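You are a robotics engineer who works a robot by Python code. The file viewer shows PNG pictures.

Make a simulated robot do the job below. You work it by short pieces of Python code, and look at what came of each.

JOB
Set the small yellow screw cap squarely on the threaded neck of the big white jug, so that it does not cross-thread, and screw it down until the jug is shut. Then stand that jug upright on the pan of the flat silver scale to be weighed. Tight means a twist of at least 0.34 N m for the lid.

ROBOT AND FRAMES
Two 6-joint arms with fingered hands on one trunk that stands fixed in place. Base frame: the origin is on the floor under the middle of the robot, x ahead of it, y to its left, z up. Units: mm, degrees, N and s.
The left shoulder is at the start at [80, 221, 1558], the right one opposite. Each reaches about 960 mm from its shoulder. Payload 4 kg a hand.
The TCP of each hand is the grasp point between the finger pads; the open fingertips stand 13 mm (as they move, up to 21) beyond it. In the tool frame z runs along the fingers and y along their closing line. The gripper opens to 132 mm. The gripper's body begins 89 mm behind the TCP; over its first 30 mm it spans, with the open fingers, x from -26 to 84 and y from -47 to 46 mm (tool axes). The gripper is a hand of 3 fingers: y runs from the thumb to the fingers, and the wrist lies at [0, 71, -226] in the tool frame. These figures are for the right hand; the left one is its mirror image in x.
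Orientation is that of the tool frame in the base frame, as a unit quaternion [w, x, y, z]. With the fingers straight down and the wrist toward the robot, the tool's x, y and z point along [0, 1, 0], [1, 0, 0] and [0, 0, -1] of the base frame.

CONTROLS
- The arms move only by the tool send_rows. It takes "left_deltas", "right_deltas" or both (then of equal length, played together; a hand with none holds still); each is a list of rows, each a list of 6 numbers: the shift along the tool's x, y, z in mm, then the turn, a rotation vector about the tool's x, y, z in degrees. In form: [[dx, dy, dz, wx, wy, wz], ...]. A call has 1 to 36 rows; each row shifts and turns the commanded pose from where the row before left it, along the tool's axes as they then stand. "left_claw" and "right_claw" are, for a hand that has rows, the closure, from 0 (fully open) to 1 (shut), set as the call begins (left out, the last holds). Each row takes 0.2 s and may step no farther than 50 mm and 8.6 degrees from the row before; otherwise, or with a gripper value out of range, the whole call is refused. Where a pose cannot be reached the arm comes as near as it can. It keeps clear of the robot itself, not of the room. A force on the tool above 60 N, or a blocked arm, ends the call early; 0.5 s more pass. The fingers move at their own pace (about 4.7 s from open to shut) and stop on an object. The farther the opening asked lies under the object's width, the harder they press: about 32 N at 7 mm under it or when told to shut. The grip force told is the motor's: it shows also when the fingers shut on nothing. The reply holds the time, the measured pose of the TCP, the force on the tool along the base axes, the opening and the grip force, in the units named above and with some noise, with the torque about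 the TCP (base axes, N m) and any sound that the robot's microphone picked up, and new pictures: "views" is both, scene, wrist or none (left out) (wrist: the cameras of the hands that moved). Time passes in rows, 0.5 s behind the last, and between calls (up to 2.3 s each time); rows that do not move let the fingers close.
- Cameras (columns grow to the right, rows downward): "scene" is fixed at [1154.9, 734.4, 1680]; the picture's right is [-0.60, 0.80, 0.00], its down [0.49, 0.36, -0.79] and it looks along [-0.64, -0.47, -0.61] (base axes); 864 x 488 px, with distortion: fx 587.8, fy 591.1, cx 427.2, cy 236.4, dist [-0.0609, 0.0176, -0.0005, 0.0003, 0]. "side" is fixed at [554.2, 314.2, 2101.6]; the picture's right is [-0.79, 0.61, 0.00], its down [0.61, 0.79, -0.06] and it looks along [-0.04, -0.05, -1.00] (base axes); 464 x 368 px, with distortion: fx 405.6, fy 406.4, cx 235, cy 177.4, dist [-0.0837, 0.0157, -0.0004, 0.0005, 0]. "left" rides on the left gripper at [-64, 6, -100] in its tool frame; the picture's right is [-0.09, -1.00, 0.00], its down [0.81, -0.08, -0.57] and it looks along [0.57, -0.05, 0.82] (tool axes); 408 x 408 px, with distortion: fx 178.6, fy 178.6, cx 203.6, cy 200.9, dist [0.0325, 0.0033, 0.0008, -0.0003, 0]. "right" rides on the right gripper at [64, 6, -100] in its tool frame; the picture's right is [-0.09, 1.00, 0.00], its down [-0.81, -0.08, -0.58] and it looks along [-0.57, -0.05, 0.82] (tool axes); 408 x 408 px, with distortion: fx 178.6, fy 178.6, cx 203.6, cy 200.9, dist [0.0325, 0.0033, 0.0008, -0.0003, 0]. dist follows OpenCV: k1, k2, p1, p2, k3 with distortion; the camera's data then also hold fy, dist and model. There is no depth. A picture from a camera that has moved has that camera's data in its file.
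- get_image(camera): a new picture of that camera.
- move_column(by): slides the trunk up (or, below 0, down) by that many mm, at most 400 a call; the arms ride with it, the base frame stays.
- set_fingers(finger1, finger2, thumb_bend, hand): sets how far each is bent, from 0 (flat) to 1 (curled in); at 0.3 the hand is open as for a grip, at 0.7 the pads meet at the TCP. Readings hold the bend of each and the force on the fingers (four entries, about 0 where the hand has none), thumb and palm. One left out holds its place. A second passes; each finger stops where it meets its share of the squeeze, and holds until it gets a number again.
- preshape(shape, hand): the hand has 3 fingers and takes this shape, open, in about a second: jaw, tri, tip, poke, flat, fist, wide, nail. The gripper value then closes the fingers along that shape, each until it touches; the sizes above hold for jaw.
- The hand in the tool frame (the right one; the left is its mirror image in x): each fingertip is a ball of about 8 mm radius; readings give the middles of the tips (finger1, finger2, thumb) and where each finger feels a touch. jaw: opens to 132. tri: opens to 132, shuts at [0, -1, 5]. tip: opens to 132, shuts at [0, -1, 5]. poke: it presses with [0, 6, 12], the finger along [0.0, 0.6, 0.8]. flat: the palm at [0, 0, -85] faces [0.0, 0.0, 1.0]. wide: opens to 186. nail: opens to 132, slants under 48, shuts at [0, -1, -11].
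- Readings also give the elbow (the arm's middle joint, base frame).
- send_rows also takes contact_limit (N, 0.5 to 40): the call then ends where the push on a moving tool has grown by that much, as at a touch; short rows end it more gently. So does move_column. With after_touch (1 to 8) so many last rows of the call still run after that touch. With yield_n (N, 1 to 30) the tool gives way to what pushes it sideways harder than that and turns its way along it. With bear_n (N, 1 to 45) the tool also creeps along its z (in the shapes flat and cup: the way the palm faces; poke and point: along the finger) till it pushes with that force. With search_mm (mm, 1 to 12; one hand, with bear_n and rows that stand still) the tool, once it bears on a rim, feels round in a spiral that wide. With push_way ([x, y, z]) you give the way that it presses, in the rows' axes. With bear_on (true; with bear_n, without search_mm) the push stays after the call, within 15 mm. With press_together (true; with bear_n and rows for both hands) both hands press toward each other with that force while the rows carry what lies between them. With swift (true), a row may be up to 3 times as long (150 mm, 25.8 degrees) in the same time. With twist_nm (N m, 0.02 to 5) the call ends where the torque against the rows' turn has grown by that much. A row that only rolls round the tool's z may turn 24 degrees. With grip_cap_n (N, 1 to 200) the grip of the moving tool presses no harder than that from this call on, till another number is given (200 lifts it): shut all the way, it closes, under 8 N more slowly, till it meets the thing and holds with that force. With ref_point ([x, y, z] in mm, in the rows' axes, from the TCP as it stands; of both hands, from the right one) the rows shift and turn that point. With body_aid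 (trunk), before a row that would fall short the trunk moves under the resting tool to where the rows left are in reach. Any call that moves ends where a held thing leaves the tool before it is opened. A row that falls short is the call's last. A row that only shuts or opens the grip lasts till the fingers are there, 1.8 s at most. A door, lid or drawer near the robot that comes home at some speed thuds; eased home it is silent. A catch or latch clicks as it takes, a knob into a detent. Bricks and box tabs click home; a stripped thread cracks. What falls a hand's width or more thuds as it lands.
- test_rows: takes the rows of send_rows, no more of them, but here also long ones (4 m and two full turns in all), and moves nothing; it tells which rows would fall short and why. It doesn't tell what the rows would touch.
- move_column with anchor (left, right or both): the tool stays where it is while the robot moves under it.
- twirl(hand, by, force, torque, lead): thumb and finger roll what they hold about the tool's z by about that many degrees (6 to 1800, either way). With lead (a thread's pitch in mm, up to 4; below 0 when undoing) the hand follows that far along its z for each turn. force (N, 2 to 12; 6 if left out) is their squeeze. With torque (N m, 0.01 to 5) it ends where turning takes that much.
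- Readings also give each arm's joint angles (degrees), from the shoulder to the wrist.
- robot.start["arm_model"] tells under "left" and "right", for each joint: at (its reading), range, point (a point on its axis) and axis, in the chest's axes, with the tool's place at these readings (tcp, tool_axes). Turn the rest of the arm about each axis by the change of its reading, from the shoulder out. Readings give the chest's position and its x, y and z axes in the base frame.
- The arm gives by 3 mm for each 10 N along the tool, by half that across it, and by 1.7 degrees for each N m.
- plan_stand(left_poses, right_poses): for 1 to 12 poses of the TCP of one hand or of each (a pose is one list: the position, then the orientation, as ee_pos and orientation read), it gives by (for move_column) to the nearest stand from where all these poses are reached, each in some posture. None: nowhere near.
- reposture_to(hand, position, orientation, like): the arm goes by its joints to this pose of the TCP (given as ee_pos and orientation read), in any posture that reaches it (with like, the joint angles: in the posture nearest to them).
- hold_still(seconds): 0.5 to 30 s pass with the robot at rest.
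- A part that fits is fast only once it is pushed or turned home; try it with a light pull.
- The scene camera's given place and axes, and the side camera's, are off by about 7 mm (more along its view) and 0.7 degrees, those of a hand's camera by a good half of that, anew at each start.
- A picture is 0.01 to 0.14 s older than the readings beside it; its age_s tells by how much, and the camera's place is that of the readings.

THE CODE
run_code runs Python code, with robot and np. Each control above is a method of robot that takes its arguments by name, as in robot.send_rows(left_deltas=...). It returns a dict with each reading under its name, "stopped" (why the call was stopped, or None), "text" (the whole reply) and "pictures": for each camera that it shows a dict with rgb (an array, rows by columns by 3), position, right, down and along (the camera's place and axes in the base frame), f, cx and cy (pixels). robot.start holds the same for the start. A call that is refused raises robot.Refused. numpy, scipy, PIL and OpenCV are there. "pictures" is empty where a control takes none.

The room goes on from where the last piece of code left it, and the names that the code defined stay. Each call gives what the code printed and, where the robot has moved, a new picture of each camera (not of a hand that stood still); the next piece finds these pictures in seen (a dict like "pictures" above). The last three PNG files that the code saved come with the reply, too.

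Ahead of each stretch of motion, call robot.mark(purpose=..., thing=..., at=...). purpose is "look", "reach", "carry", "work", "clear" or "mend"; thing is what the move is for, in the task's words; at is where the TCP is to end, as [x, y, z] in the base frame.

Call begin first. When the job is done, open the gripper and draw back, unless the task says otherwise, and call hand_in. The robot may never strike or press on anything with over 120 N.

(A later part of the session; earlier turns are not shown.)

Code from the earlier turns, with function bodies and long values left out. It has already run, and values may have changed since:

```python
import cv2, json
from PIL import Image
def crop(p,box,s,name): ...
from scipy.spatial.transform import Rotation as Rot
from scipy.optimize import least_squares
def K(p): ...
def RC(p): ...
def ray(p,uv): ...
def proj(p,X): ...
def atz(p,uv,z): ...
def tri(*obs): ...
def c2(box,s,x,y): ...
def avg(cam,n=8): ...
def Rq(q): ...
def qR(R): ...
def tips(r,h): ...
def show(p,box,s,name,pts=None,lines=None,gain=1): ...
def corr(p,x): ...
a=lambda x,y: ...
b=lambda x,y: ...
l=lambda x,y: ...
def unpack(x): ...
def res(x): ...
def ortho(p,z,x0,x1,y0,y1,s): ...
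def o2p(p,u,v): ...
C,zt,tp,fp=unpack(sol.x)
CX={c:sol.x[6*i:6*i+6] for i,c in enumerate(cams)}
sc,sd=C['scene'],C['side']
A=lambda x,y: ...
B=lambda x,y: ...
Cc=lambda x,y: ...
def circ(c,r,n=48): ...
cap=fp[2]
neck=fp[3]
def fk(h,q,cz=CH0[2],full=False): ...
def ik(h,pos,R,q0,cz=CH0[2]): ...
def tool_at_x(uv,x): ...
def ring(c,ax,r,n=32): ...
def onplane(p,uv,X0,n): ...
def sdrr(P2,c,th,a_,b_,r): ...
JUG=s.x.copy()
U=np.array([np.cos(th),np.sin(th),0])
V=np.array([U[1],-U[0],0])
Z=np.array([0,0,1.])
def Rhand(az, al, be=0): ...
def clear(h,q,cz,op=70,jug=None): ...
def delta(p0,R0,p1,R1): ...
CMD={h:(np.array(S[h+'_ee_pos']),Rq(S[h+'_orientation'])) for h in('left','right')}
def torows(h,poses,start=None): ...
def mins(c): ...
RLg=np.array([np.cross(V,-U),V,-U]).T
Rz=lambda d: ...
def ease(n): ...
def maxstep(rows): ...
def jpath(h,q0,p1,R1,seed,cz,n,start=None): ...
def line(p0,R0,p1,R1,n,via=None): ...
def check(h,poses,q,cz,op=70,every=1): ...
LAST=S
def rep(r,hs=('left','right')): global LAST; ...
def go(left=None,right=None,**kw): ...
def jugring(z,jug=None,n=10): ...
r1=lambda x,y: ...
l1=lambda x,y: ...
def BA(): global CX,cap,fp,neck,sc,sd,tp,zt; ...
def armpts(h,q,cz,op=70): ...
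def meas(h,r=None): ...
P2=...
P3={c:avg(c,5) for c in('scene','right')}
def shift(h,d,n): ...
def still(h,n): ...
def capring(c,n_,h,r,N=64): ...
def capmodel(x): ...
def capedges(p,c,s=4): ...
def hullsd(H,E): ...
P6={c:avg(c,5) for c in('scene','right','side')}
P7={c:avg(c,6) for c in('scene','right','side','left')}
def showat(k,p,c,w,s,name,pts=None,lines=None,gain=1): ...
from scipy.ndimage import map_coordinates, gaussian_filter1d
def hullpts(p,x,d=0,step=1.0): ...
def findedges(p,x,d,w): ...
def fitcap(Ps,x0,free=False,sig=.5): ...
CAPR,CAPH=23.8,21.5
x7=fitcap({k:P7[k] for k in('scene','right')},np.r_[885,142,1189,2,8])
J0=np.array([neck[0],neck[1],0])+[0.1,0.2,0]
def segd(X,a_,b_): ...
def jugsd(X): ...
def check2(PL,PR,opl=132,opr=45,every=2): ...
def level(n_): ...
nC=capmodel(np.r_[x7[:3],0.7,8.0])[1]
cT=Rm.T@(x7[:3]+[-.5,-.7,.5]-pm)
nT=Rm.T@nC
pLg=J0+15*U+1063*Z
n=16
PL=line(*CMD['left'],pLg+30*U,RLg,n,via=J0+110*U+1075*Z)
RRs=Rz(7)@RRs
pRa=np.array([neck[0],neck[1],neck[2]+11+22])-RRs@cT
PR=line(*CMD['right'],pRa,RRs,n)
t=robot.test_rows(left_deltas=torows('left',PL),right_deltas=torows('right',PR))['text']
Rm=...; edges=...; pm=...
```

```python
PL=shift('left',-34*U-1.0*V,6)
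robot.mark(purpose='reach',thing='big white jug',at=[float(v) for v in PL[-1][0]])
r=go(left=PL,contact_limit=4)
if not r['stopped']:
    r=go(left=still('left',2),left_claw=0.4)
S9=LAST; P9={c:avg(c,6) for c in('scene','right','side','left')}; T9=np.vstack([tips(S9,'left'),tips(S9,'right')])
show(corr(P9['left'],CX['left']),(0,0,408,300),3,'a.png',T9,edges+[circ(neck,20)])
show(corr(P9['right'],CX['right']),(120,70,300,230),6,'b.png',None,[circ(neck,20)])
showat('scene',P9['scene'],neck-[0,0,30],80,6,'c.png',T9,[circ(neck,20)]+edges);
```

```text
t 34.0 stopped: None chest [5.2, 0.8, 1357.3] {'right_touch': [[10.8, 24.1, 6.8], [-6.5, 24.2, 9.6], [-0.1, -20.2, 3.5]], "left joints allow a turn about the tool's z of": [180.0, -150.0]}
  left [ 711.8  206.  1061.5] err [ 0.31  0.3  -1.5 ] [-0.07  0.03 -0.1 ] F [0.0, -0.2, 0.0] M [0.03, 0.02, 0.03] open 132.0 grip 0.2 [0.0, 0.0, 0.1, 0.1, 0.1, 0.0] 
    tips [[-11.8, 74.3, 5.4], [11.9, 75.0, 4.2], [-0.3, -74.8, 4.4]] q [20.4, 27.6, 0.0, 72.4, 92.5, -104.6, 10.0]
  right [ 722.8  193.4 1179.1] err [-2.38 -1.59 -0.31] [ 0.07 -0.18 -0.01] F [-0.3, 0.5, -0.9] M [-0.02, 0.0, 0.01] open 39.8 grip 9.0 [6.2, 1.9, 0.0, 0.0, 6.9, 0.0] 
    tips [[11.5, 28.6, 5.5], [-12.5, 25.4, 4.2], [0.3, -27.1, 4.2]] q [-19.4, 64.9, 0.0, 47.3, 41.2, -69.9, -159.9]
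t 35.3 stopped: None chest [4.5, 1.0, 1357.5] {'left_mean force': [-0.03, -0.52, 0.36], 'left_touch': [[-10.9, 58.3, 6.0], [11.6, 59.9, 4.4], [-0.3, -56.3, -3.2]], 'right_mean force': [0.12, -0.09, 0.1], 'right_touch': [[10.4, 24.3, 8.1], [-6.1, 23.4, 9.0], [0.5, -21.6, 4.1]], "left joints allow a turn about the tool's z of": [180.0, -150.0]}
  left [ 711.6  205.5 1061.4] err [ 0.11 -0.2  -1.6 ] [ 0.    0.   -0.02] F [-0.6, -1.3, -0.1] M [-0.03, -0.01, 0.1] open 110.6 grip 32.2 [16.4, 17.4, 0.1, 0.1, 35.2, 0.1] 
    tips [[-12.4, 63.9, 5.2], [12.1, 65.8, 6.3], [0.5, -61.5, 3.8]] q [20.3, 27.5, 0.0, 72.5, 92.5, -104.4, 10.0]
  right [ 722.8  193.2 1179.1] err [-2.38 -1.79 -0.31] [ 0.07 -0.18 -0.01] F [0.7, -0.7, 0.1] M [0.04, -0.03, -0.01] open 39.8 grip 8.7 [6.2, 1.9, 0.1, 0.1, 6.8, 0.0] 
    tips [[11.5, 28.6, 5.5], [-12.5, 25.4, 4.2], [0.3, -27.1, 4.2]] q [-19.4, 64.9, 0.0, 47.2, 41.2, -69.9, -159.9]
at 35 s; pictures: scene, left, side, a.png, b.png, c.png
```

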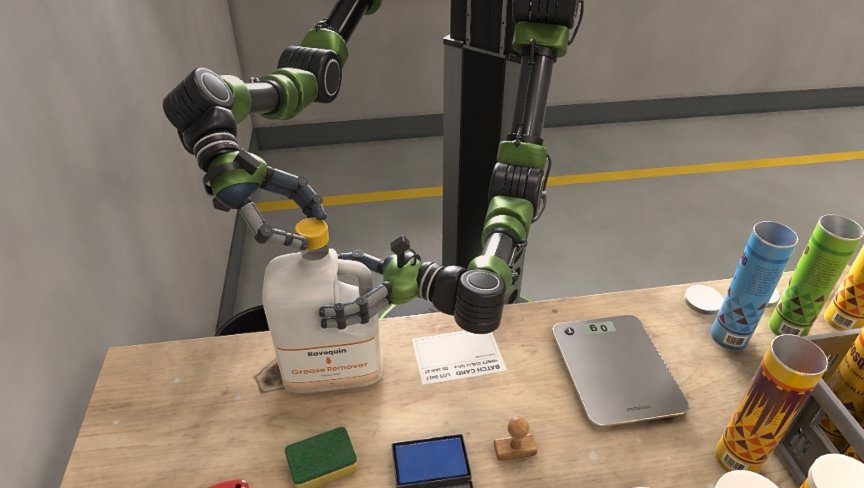

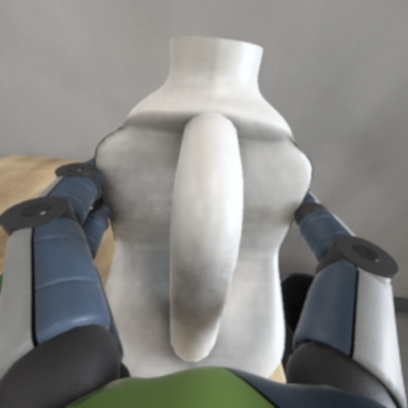

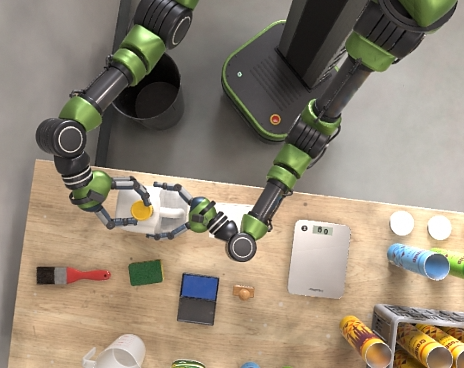

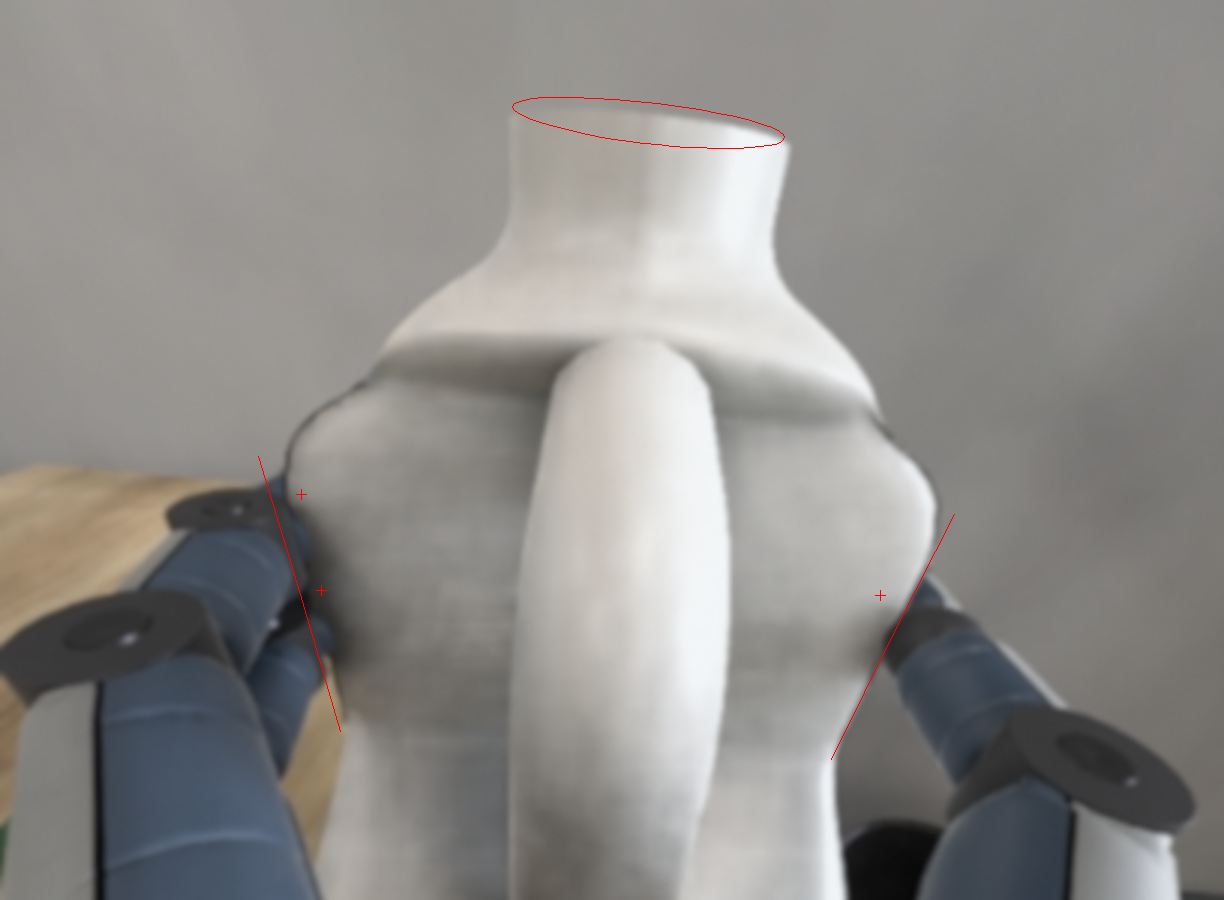

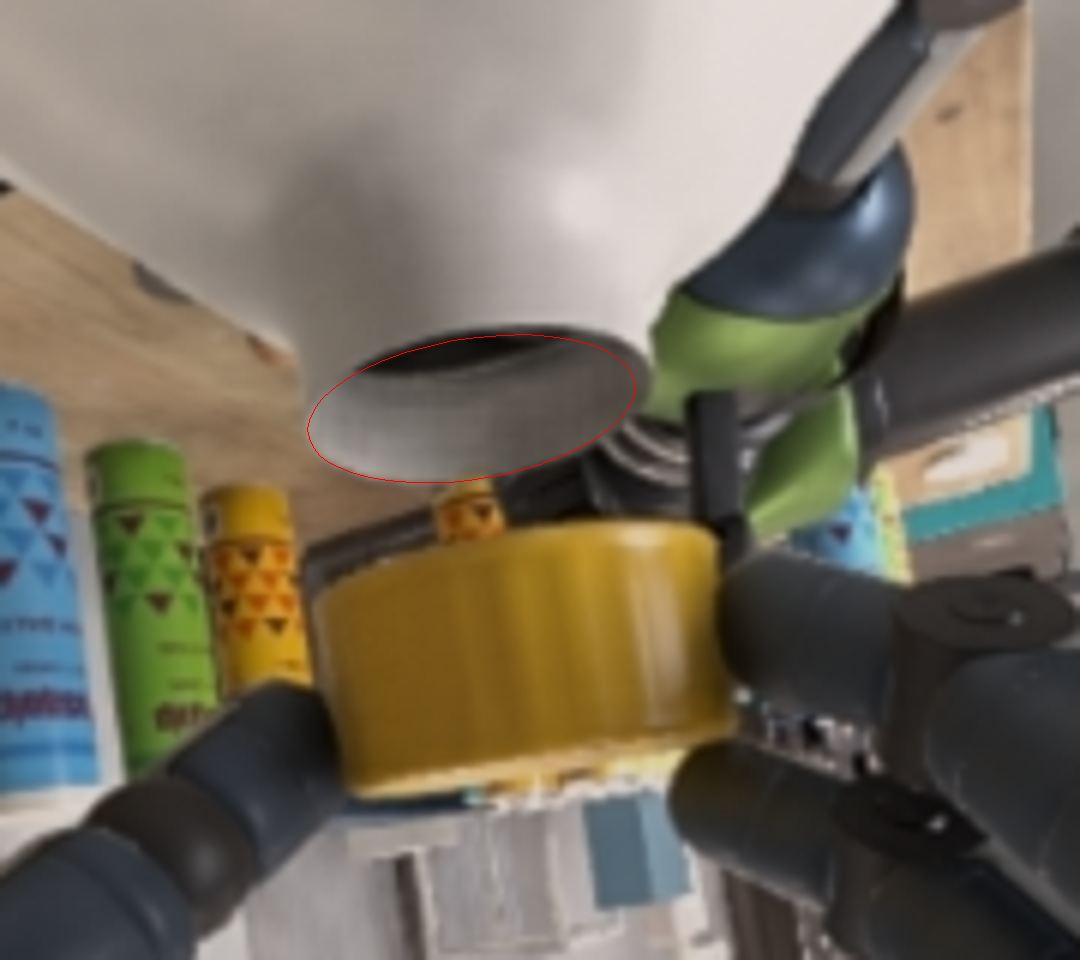

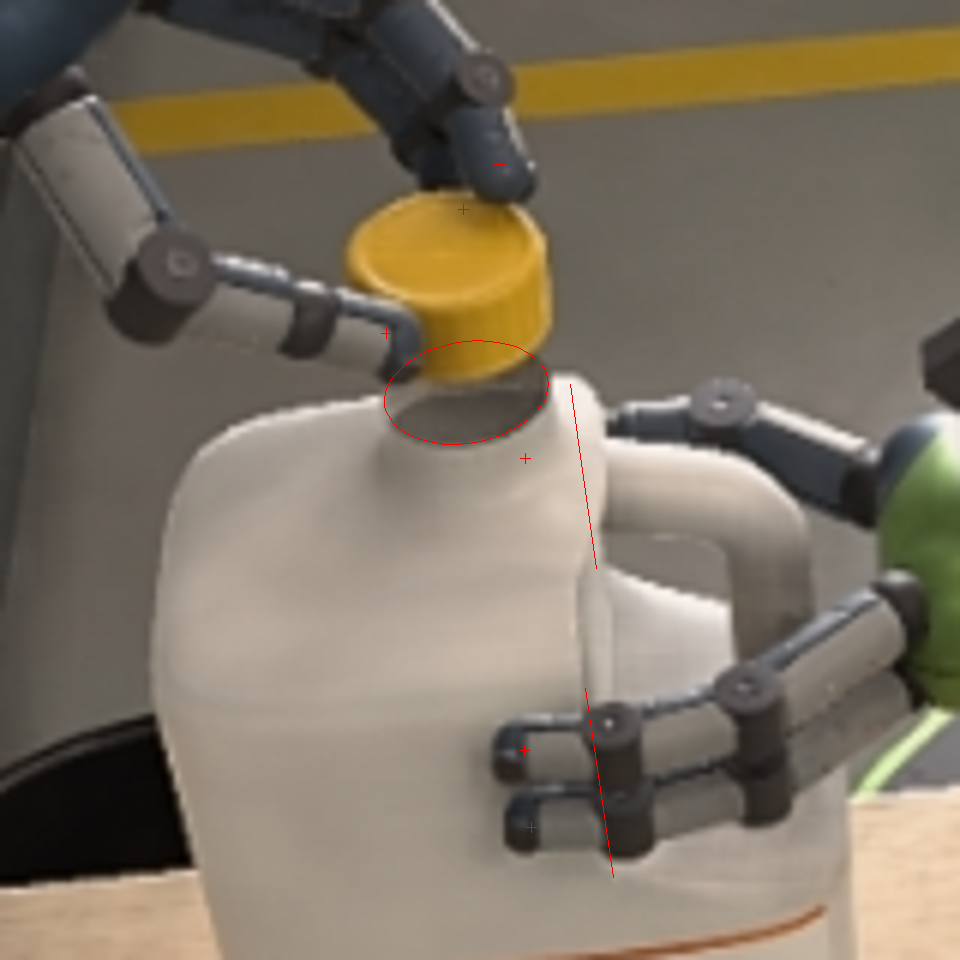

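```python
def polyd(Lp,E):
    a_=Lp[:-1];d=np.diff(Lp,axis=0);W=E[:,None]-a_[None];t=np.clip((W*d).sum(2)/((d*d).sum(1)+1e-12),0,1);D=W-t[...,None]*d
    dist=np.linalg.norm(D,axis=2);i=dist.argmin(1);k=np.arange(len(E))
    return dist[k,i]*np.sign(d[i,0]*D[k,i,1]-d[i,1]*D[k,i,0])
def jointfit(Ps,obs,xc,prt=True):
    ks=list(obs); ps={k:corr(Ps[k],CX[k]) for k in ks}
    def f(x):
        M,n_=capmodel(x[:7]); r=[(x[5:7]-[23.5,22])/1.0,(x[7:10]-neck)/1.5,[(x[10]-20.5)/1.],x[11:]/1.5]
        for k,o in zip(ks,x[11:].reshape(-1,2)):
            for kind,E in obs[k].items():
                E=np.array(E)-o
                if kind=='sil': d=hullsd(proj(ps[k],np.vstack(M)),E)
                if kind=='top': d=polyd(proj(ps[k],(M[2]+M[3])/2),E)
                if kind=='bot': d=polyd(proj(ps[k],M[0]),E)
                if kind=='neck': d=polyd(proj(ps[k],circ(x[7:10],x[10],96)),E)
                if kind=='necksil': d=hullsd(proj(ps[k],np.vstack([circ(x[7:10],x[10],96),circ(x[7:10]-[0,0,14],x[10],96)])),E)
                r.append(d/.35)
        return np.concatenate(r)
    s=least_squares(f,np.r_[xc[:5],23.5,22,neck,20.5,np.zeros(2*len(ks))],loss='soft_l1'); x=s.x
    cov=np.linalg.inv(s.jac.T@s.jac); Dm=np.zeros((3,len(x)));Dm[:,:3]=np.eye(3);Dm[:,7:10]=-np.eye(3)
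    print('cap',x[:7],'neck',x[7:11],'offs',x[11:],'\n rel',x[:3]-x[7:10],'+-',np.sqrt(np.diag(Dm@cov@Dm.T)),'tilt sd',np.sqrt(np.diag(cov))[3:5],'rms',np.sqrt(np.mean(s.fun**2)).round(2)); return x
def cp(box,s,L): return [c2(box,s,*v) for v in L]
bs=tuple(proj(sc,neck-[0,0,30])[0].round().astype(int)-80)
neck_scene=cp((250,230),7,[(355,158),(385,107),(460,87),(525,103),(551,140),(530,185),(440,213),(380,197)])
neck_side=cp((105,170),11,[(349,443),(530,443),(440,346),(440,541),(376,375),(504,375),(504,511),(376,511)])
obs={'right':{'sil':cp((120,70),6,[(322,592),(360,569),(440,543),(530,526),(600,520),(680,523),(712,535),(314,620),(326,690),(343,775),(720,560),(738,715),(370,799),(450,797)]),
 'top':cp((120,70),6,[(400,778),(500,756),(600,738),(700,728)]),
 'neck':cp((120,70),6,[(355,373),(420,341),(500,326),(580,325),(630,343),(654,380),(635,412),(590,442),(520,470),(430,483),(350,472),(310,440)])},
 'scene':{'sil':cp(bs,6,[(347,255),(375,212),(440,191),(525,208),(547,245),(435,381),(480,378),(525,358),(552,320),(352,280)]),'top':cp(bs,6,[(385,293),(440,303),(500,292),(535,268)]),'neck':neck_scene}}
xs=fitcap({'side':P9['side']},np.r_[718,197,1168,0,0])
obs['side']={'sil':findedges(corr(P9['side'],CX['side']),xs,0,2.5),'neck':neck_side}
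x9=jointfit(P9,obs,np.r_[718,197,1168,0,0])
showat('side',P9['side'],neck,30,14,'a.png',None,capmodel(x9[:7])[0][::3]+[circ(x9[7:10],x9[10])]);
```

```text
cap [ 725.04  194.16 1138.21    0.26    3.49] offs [ 0. -0.] n [51] med 0.01
cap [ 718.79  195.62 1167.56   -1.94    2.39   23.28   22.7 ] neck [ 719.52  196.26 1135.47   20.66] offs [-0.18  0.82  1.04  0.35  0.31  1.02] 
 rel [-0.73 -0.64 32.09] +- [0.25 0.35 0.26] tilt sd [0.48 0.53] rms 0.95
at 35 s; pictures: a.png
```

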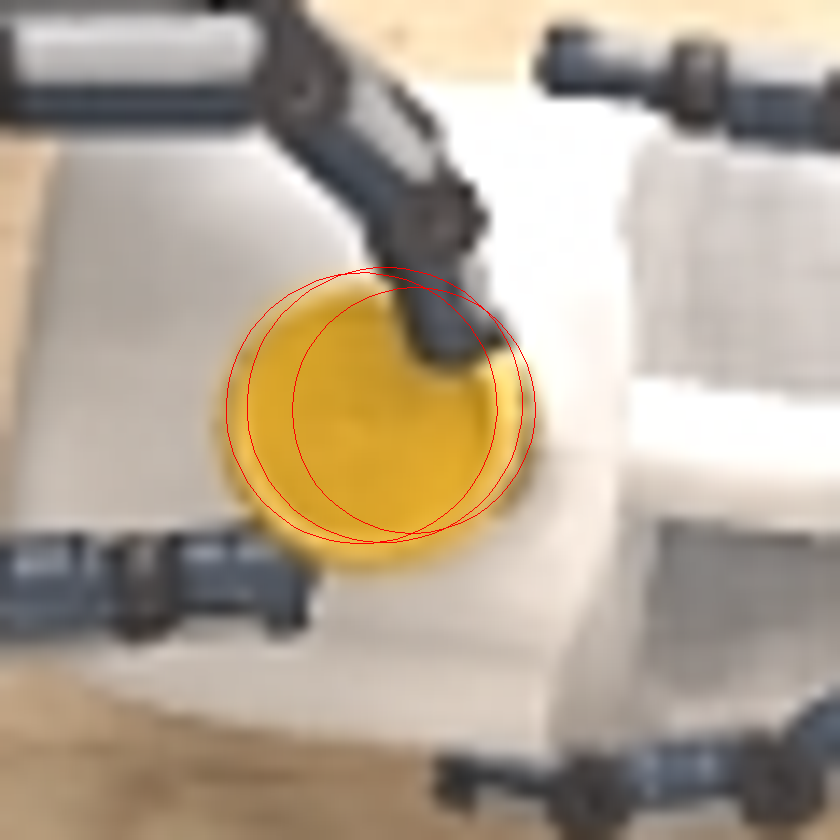

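```python
def capmove(c_now,d,Rw,n):
    # move the commanded pose so that the cap centre shifts by d and turns by Rw
    pm,Rm=meas('right'); p,R=CMD['right']; arm=pm-c_now
    return line(p,R,p+np.array(d)+Rw@arm-arm,Rw@R,n)
PR=capmove(x9[:3],[0.7,0.6,-17],level(capmodel(np.r_[0,0,0,-1.3,1.1])[1]),4)
robot.mark(purpose='carry',thing='small yellow screw cap',at=[float(v) for v in PR[-1][0]-[0,0,15]])
r=go(right=PR,contact_limit=2.5)
S10=LAST; P10={c:avg(c,6) for c in('scene','right','side','left')}
show(P10['left'],(140,0,300,110),7,'a.png')
show(P10['right'],(140,100,280,220),8,'b.png')
show(P10['scene'],(280,205,350,275),14,'c.png');
```

```text
t 36.5 stopped: None chest [4.6, 1.1, 1357.5] {'left_touch': [[-10.8, 58.4, 4.8], [11.8, 59.2, 4.9], [-0.8, -55.0, -3.0]], 'right_touch': [[10.2, 23.6, 7.0], [-6.0, 23.5, 8.3], [0.6, -21.9, 4.0]], "right joints allow a turn about the tool's z of": [50.0, 0.0]}
  left [ 711.6  205.5 1061.4] err [ 0.11 -0.2  -1.6 ] [ 0.    0.   -0.02] F [-0.2, -1.7, 1.0] M [-0.01, -0.01, 0.12] open 110.3 grip 32.0 [16.5, 17.3, 0.0, 0.0, 35.1, 0.0] 
    tips [[-12.4, 63.9, 5.2], [12.1, 65.8, 6.3], [0.5, -61.5, 3.8]] q [20.3, 27.4, 0.0, 72.5, 92.5, -104.4, 10.0]
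  right [ 724.8  193.5 1161.6] err [-1.34 -1.87 -0.67] [ 0.1  -0.27 -0.06] F [-0.1, 0.3, -0.7] M [-0.01, 0.0, 0.02] open 39.8 grip 8.6 [6.0, 2.1, 0.0, 0.0, 6.9, 0.1] 
    tips [[11.5, 28.6, 5.5], [-12.5, 25.4, 4.2], [0.3, -27.1, 4.2]] q [-19.0, 64.2, 0.0, 45.2, 43.2, -68.2, -161.4]
at 36 s; pictures: scene, right, side, a.png, b.png, c.png
```

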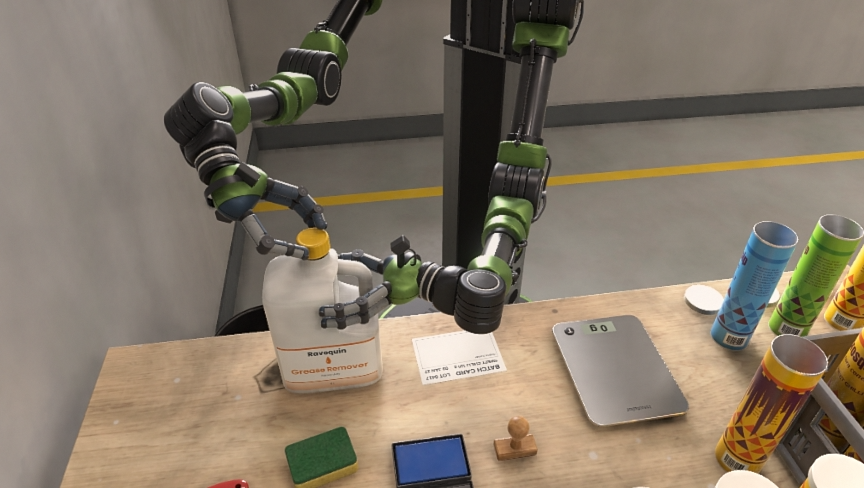

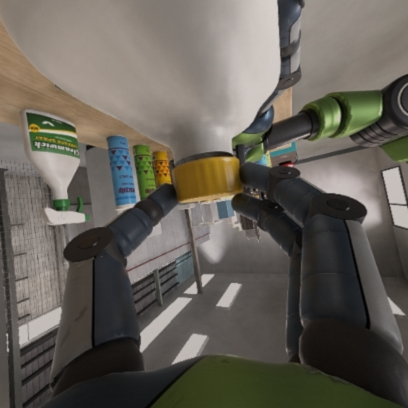

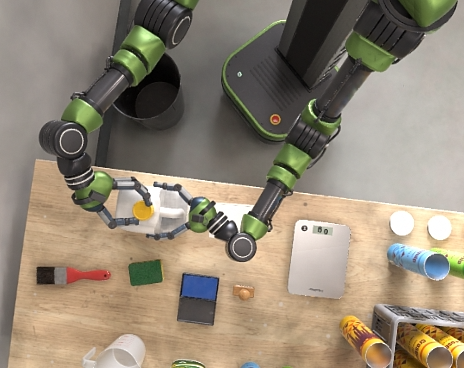

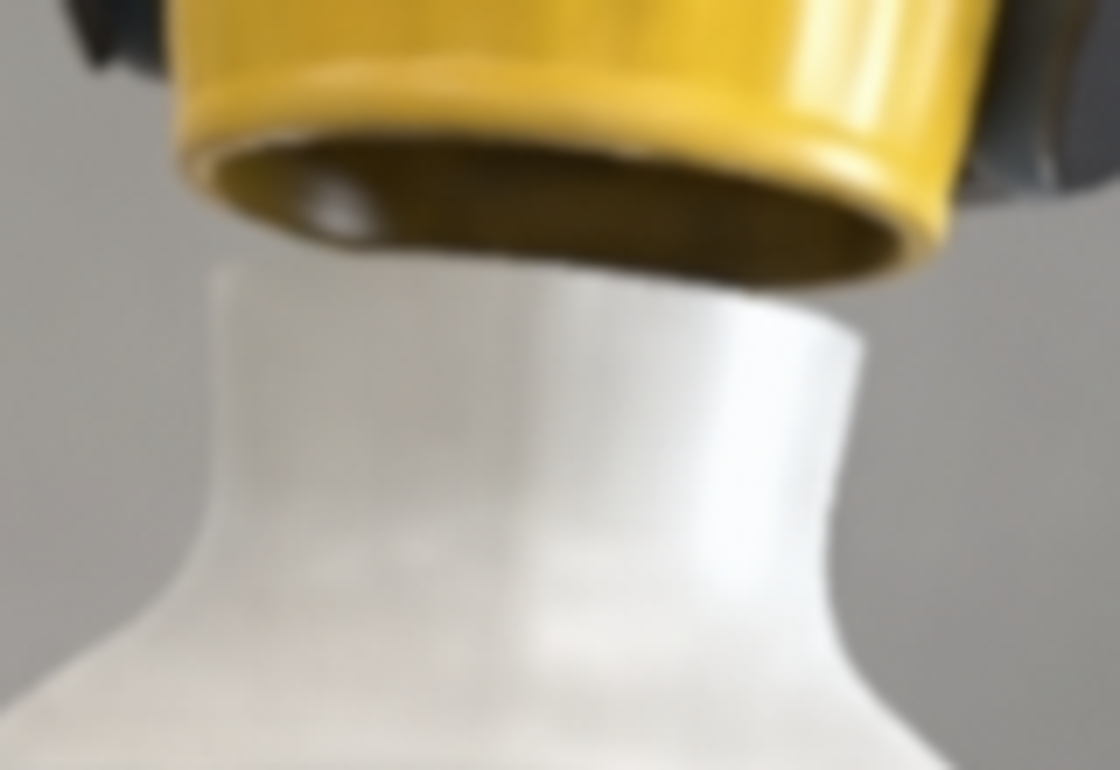

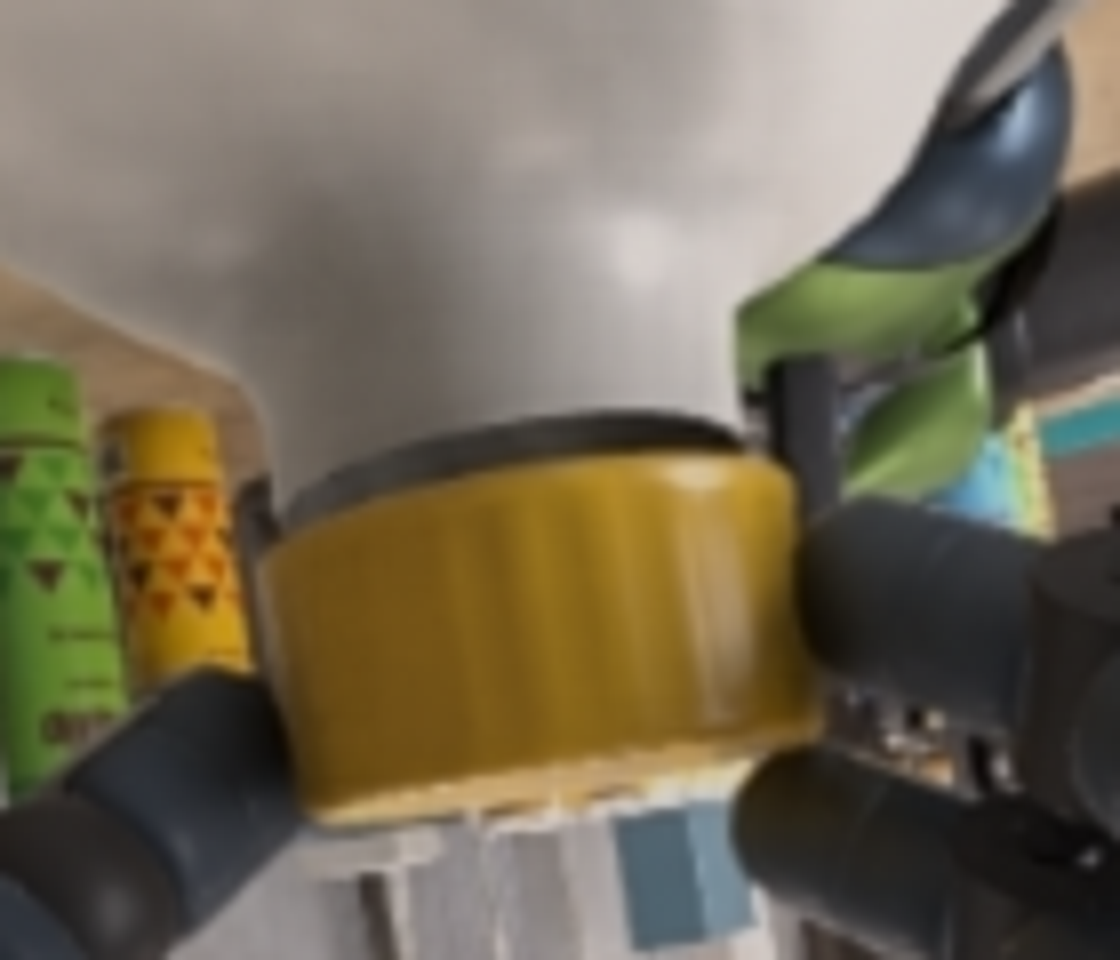

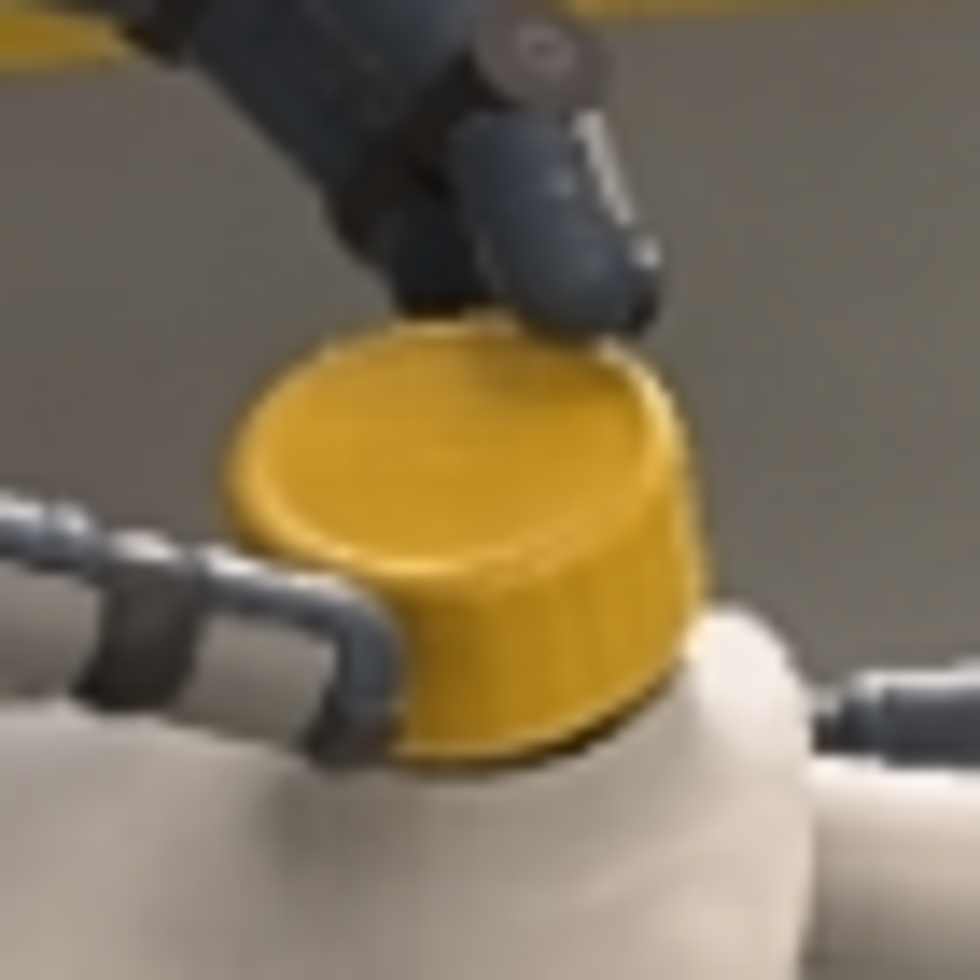

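```python
def jointfit(Ps,obs,xc):
    ks=list(obs); ps={k:corr(Ps[k],CX[k]) for k in ks}
    def f(x):
        M,n_=capmodel(x[:7]); r=[(x[5:7]-[23.5,22])/1.0,(x[7:10]-neck)/1.5,(x[10:12]-[20.5,21])/1.,x[12:]/2.]
        for k,o in zip(ks,x[12:].reshape(-1,2)):
            for kind,E in obs[k].items():
                E=np.array(E)-o
                if kind=='sil': d=hullsd(proj(ps[k],np.vstack(M)),E)
                if kind=='top': d=polyd(proj(ps[k],(M[2]+M[3])/2),E)
                if kind=='inner': d=polyd(proj(ps[k],capring(x[:3],n_,-x[6]/2,x[11])),E)
                if kind=='neck': d=polyd(proj(ps[k],circ(x[7:10],x[10],96)),E)
                if kind=='necksil': d=hullsd(proj(ps[k],np.vstack([circ(x[7:10],x[10],96),circ(x[7:10]-[0,0,14],x[10],96)])),E)
                r.append(d/.35)
        return np.concatenate(r)
    s=least_squares(f,np.r_[xc[:5],23.5,22,neck+[0,-1,-.5],20.5,21,np.zeros(2*len(ks))],loss='soft_l1'); x=s.x
    cov=np.linalg.inv(s.jac.T@s.jac); Dm=np.zeros((3,len(x)));Dm[:,:3]=np.eye(3);Dm[:,7:10]=-np.eye(3)
    print('cap',x[:7],'neck',x[7:12],'offs',x[12:],'\n rel',x[:3]-x[7:10],'+-',np.sqrt(np.diag(Dm@cov@Dm.T)),'tilt sd',np.sqrt(np.diag(cov))[3:5],'rms',np.sqrt(np.mean(s.fun**2)).round(2)); return x
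obs={'left':{'inner':cp((140,0),7,[(208,172),(260,148),(400,133),(600,150),(760,182),(860,215),(903,245),(860,272)]),
  'sil':cp((140,0),7,[(166,20),(174,110),(180,160),(215,203),(300,240),(830,290),(900,273),(946,243),(972,130),(996,20)]),
  'necksil':cp((140,0),7,[(210,280),(864,345),(400,252),(600,268),(750,293),(830,320),(210,400),(210,470),(850,420),(834,500)])},
 'right':{'sil':cp((140,100),8,[(270,552),(330,520),(430,485),(560,460),(650,453),(740,456),(785,472),(260,590),(275,670),(298,790),(800,510),(824,715),(335,826),(430,823)]),
  'top':cp((140,100),8,[(380,797),(500,770),(640,745),(760,732)]),
  'necksil':cp((140,100),8,[(268,440),(276,500),(736,360),(740,420)]),
  'neck':cp((140,100),8,[(300,485),(400,447),(500,423),(620,409),(700,417),(742,440),(280,515)])},
 'scene':{'sil':cp((280,205),14,[(226,490),(255,410),(330,352),(440,322),(640,368),(688,440),(706,580),(660,682),(580,733),(480,760),(420,757)]),
  'top':cp((280,205),14,[(310,563),(420,590),(540,572),(640,510)]),'neck':neck_scene+cp((280,205),14,[(470,775),(580,755),(660,700)])}}
x10=jointfit(P10,obs,np.r_[720,197,1150,0,0])
```

```text
cap [ 719.94  196.75 1150.84   -0.26    0.4    23.58   22.51] neck [ 720.17  197.39 1135.42   20.95   21.41] offs [-1.03  1.78  1.42  1.1   0.77  0.18] 
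 rel [-0.23 -0.64 15.42] +- [0.19 0.23 0.1 ] tilt sd [0.21 0.19] rms 0.9
at 36 s; pictures: none, as the robot has not moved
```

```python
pm,Rm=meas('right'); cT=Rm.T@(x10[:3]-pm); nT=Rm.T@capmodel(x10[:7])[1]; NK=x10[7:10].copy()
p,R=CMD['right']; PR=[(p+[0.25,0.65,-1.5*(i+1)],R) for i in range(16)]
r=go(right=PR,contact_limit=3)
pm,Rm=meas('right'); print('cap rel',pm+Rm@cT-NK)
S11=LAST; P11={c:avg(c,4) for c in('scene','right','left')}
show(P11['left'],(140,0,300,110),7,'a.png')
show(P11['right'],(140,100,280,220),8,'b.png')
show(P11['scene'],(280,205,350,275),14,'c.png');
```

```text
t 38.6 stopped: stopped in row 8 (right hand): the force on the tool changed by as much as was asked; the commanded pose now lies on the row's line, as far along as the tool got chest [4.5, 1.0, 1357.4] {'left_touch': [[-10.9, 58.6, 5.5], [11.9, 59.6, 4.7], [0.1, -55.6, -2.3]], 'right_touch': [[10.2, 22.6, 5.6], [-6.0, 24.2, 11.7], [0.0, -20.7, 4.0]], "right joints allow a turn about the tool's z of": [50.0, 0.0], 'stopped in row 8 (right hand)': "the force on the tool changed by as much as was asked; the commanded pose now lies on the row's line, as far along as the tool got"}
  left [ 711.6  205.5 1061.4] err [ 0.11 -0.2  -1.6 ] [ 0.    0.   -0.02] F [0.0, -0.7, 0.2] M [0.01, -0.02, 0.01] open 110.2 grip 31.7 [16.6, 17.4, 0.0, 0.1, 34.8, 0.1] 
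    tips [[-12.4, 63.9, 5.2], [11.9, 65.6, 5.3], [0.5, -61.5, 3.8]] q [20.3, 27.5, 0.0, 72.5, 92.5, -104.4, 10.0]
  right [ 725.4  193.5 1152.9] err [0. 0. 0.] [0. 0. 0.] F [-0.2, -1.9, 0.5] M [-0.09, 0.1, 0.03] open 39.4 grip 12.1 [7.7, 3.9, 0.1, 0.1, 10.6, 0.1] 
    tips [[11.5, 28.6, 5.5], [-11.8, 24.8, 5.3], [0.3, -27.1, 4.2]] q [-19.1, 64.0, 0.0, 44.4, 43.3, -67.6, -162.0]
cap rel [ 0.36 -0.7   6.71]
at 39 s; pictures: scene, right, side, a.png, b.png, c.png
```

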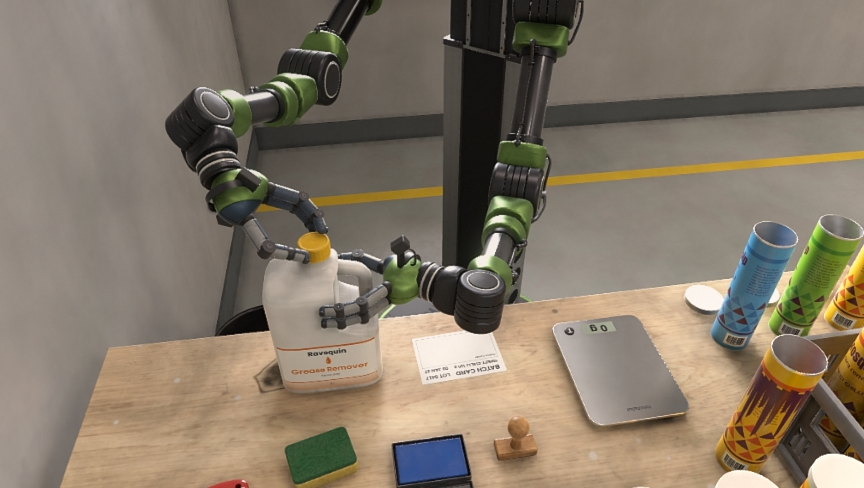

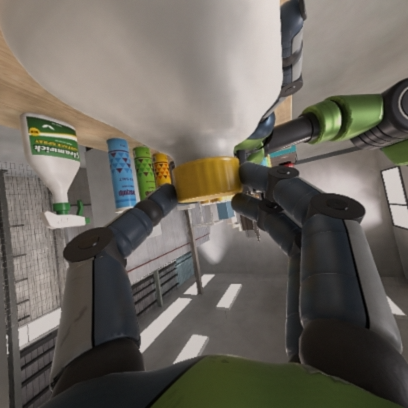

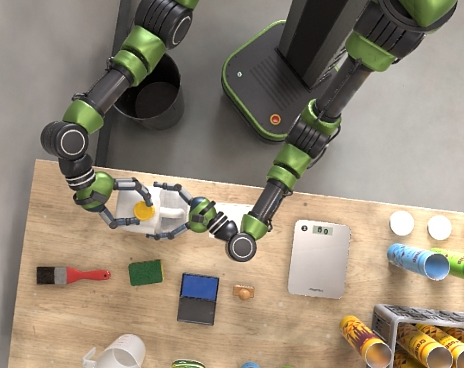

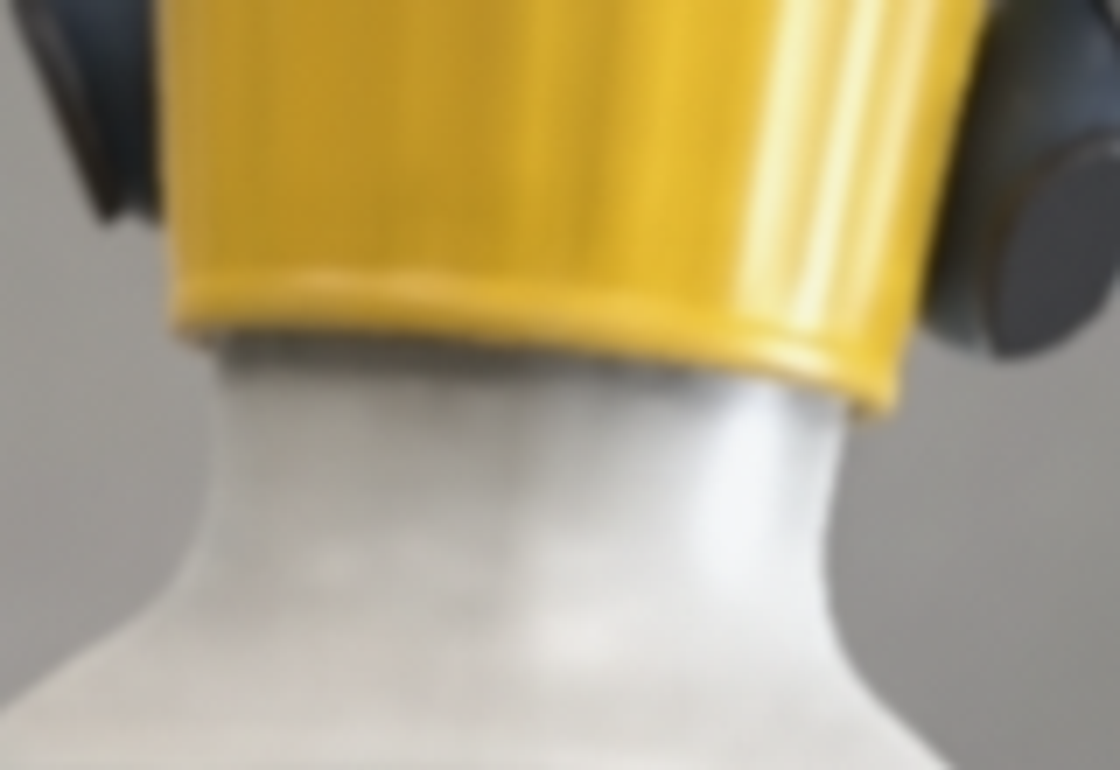

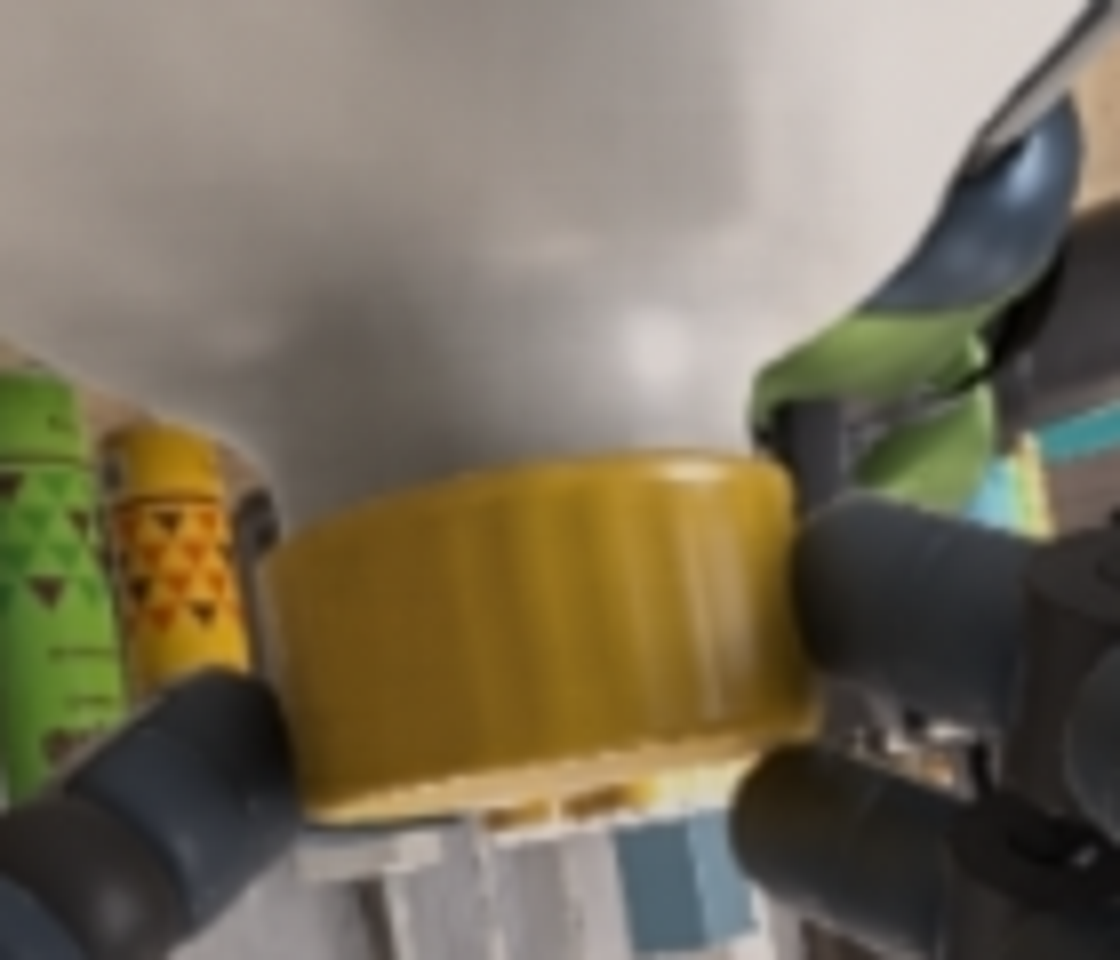

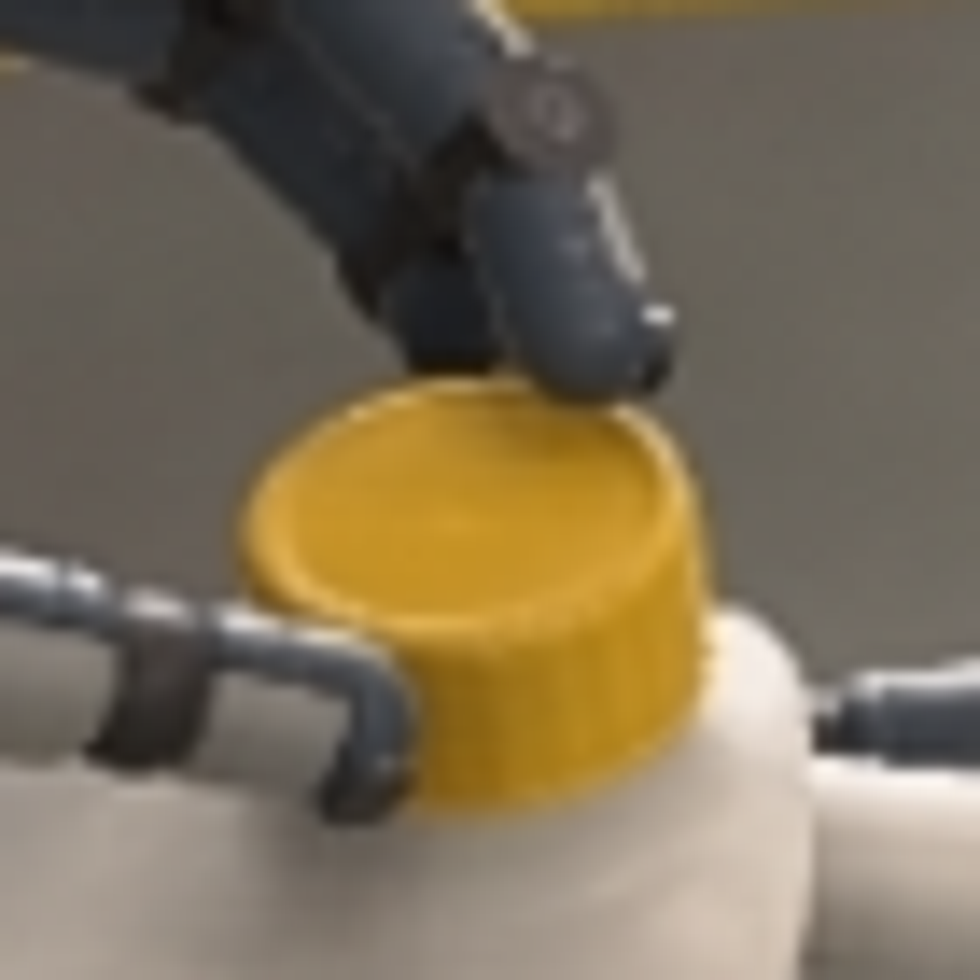

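```python
robot.mark(purpose='work',thing='small yellow screw cap',at=[float(v) for v in CMD['right'][0]])
def down(): return [float(v) for v in CMD['right'][1].T@(-Z)]
r=go(right=still('right',5),bear_n=3.5,push_way=down()); print(r['text'][:200])
pm,Rm=meas('right'); print('cap rel',pm+Rm@cT-NK)
def look(n=3):
    Pn={c:avg(c,n) for c in('scene','right','left')}
    ims=[show(Pn['left'],(140,0,300,120),5,'t.png'),show(Pn['right'],(130,100,290,220),5,'t.png'),show(Pn['scene'],(265,205,365,280),8,'t.png')]
    import os; os.remove('t.png')
    W=Image.new('RGB',(1600,1200)); W.paste(ims[0],(0,0));W.paste(ims[1],(800,0));W.paste(ims[2],(0,600)); W.save('a.png'); return Pn
P12=look()
```

```text
t 40.0 stopped: None chest [4.1, 1.1, 1357.5] {'left_mean force': [0.18, 0.02, 0.19], 'left_touch': [[-11.6, 59.2, 5.5], [12.0, 60.4, 4.9], [0.3, -56.0, -2.0]], 'right_mean force': [0.55, -1.3, 2.78], 'right_touch': [[9.6, 24.6, 6.2], [-5.9, 24.1, 11.5], [-0.4, -21.9, 3.6]], "right joints allow a turn about the tool's z of": [50.0, 0.0]}
  left [ 711.3  206.  1061.4] err [-0.19  0.3  -1.6 ] [ 0.04 -0.11 -0.13] F [-0.1, 0.1, -0.7] M [-0.01, -0.02, -0.02] open 110.1 grip 32.0 [16.8, 17.6, 0.1, 0.0, 34.6, 0.1] 
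    tips [[-12.4, 63.9, 5.2], [11.9, 65.6, 5.3], [0.5, -61.5, 3.8]] q [20.4, 27.6, 0.0, 72.3, 92.5, -104.6, 9.9]
  right [ 724.6  194.2 1153.4] err [-0.8  0.7  0.5] [-0.11  0.2   0.11] F [0.5, -1.1, 2.0] M [-0.07, 0.1, 0.02] open 39.7 grip 12.1 [8.2, 4.7, 0.0, 0.1, 10.7, 0.0] 
    tips [[11.5, 28.6, 5.5], [-12.5, 25.2, 4.5], [0.3, -27.1, 4.2]] q [-19.1, 64.2, 0.0, 43.9, 43.3, -67.5, -162.0]
t: 40.0
left_ee_pos: [711.3, 206.0, 1061.4]
left_orientation: [0.655, 0.268, 0.654, -0.267]
left_ft_force: [-0.1, 0.1, -0.7]
left_mean force: [0.18, 0.02, 0.19]
left_moment: [-0.01, -0.02, -0.02]
left
cap rel [-0.48 -0.03  7.22]
at 40 s; pictures: scene, side, a.png
```

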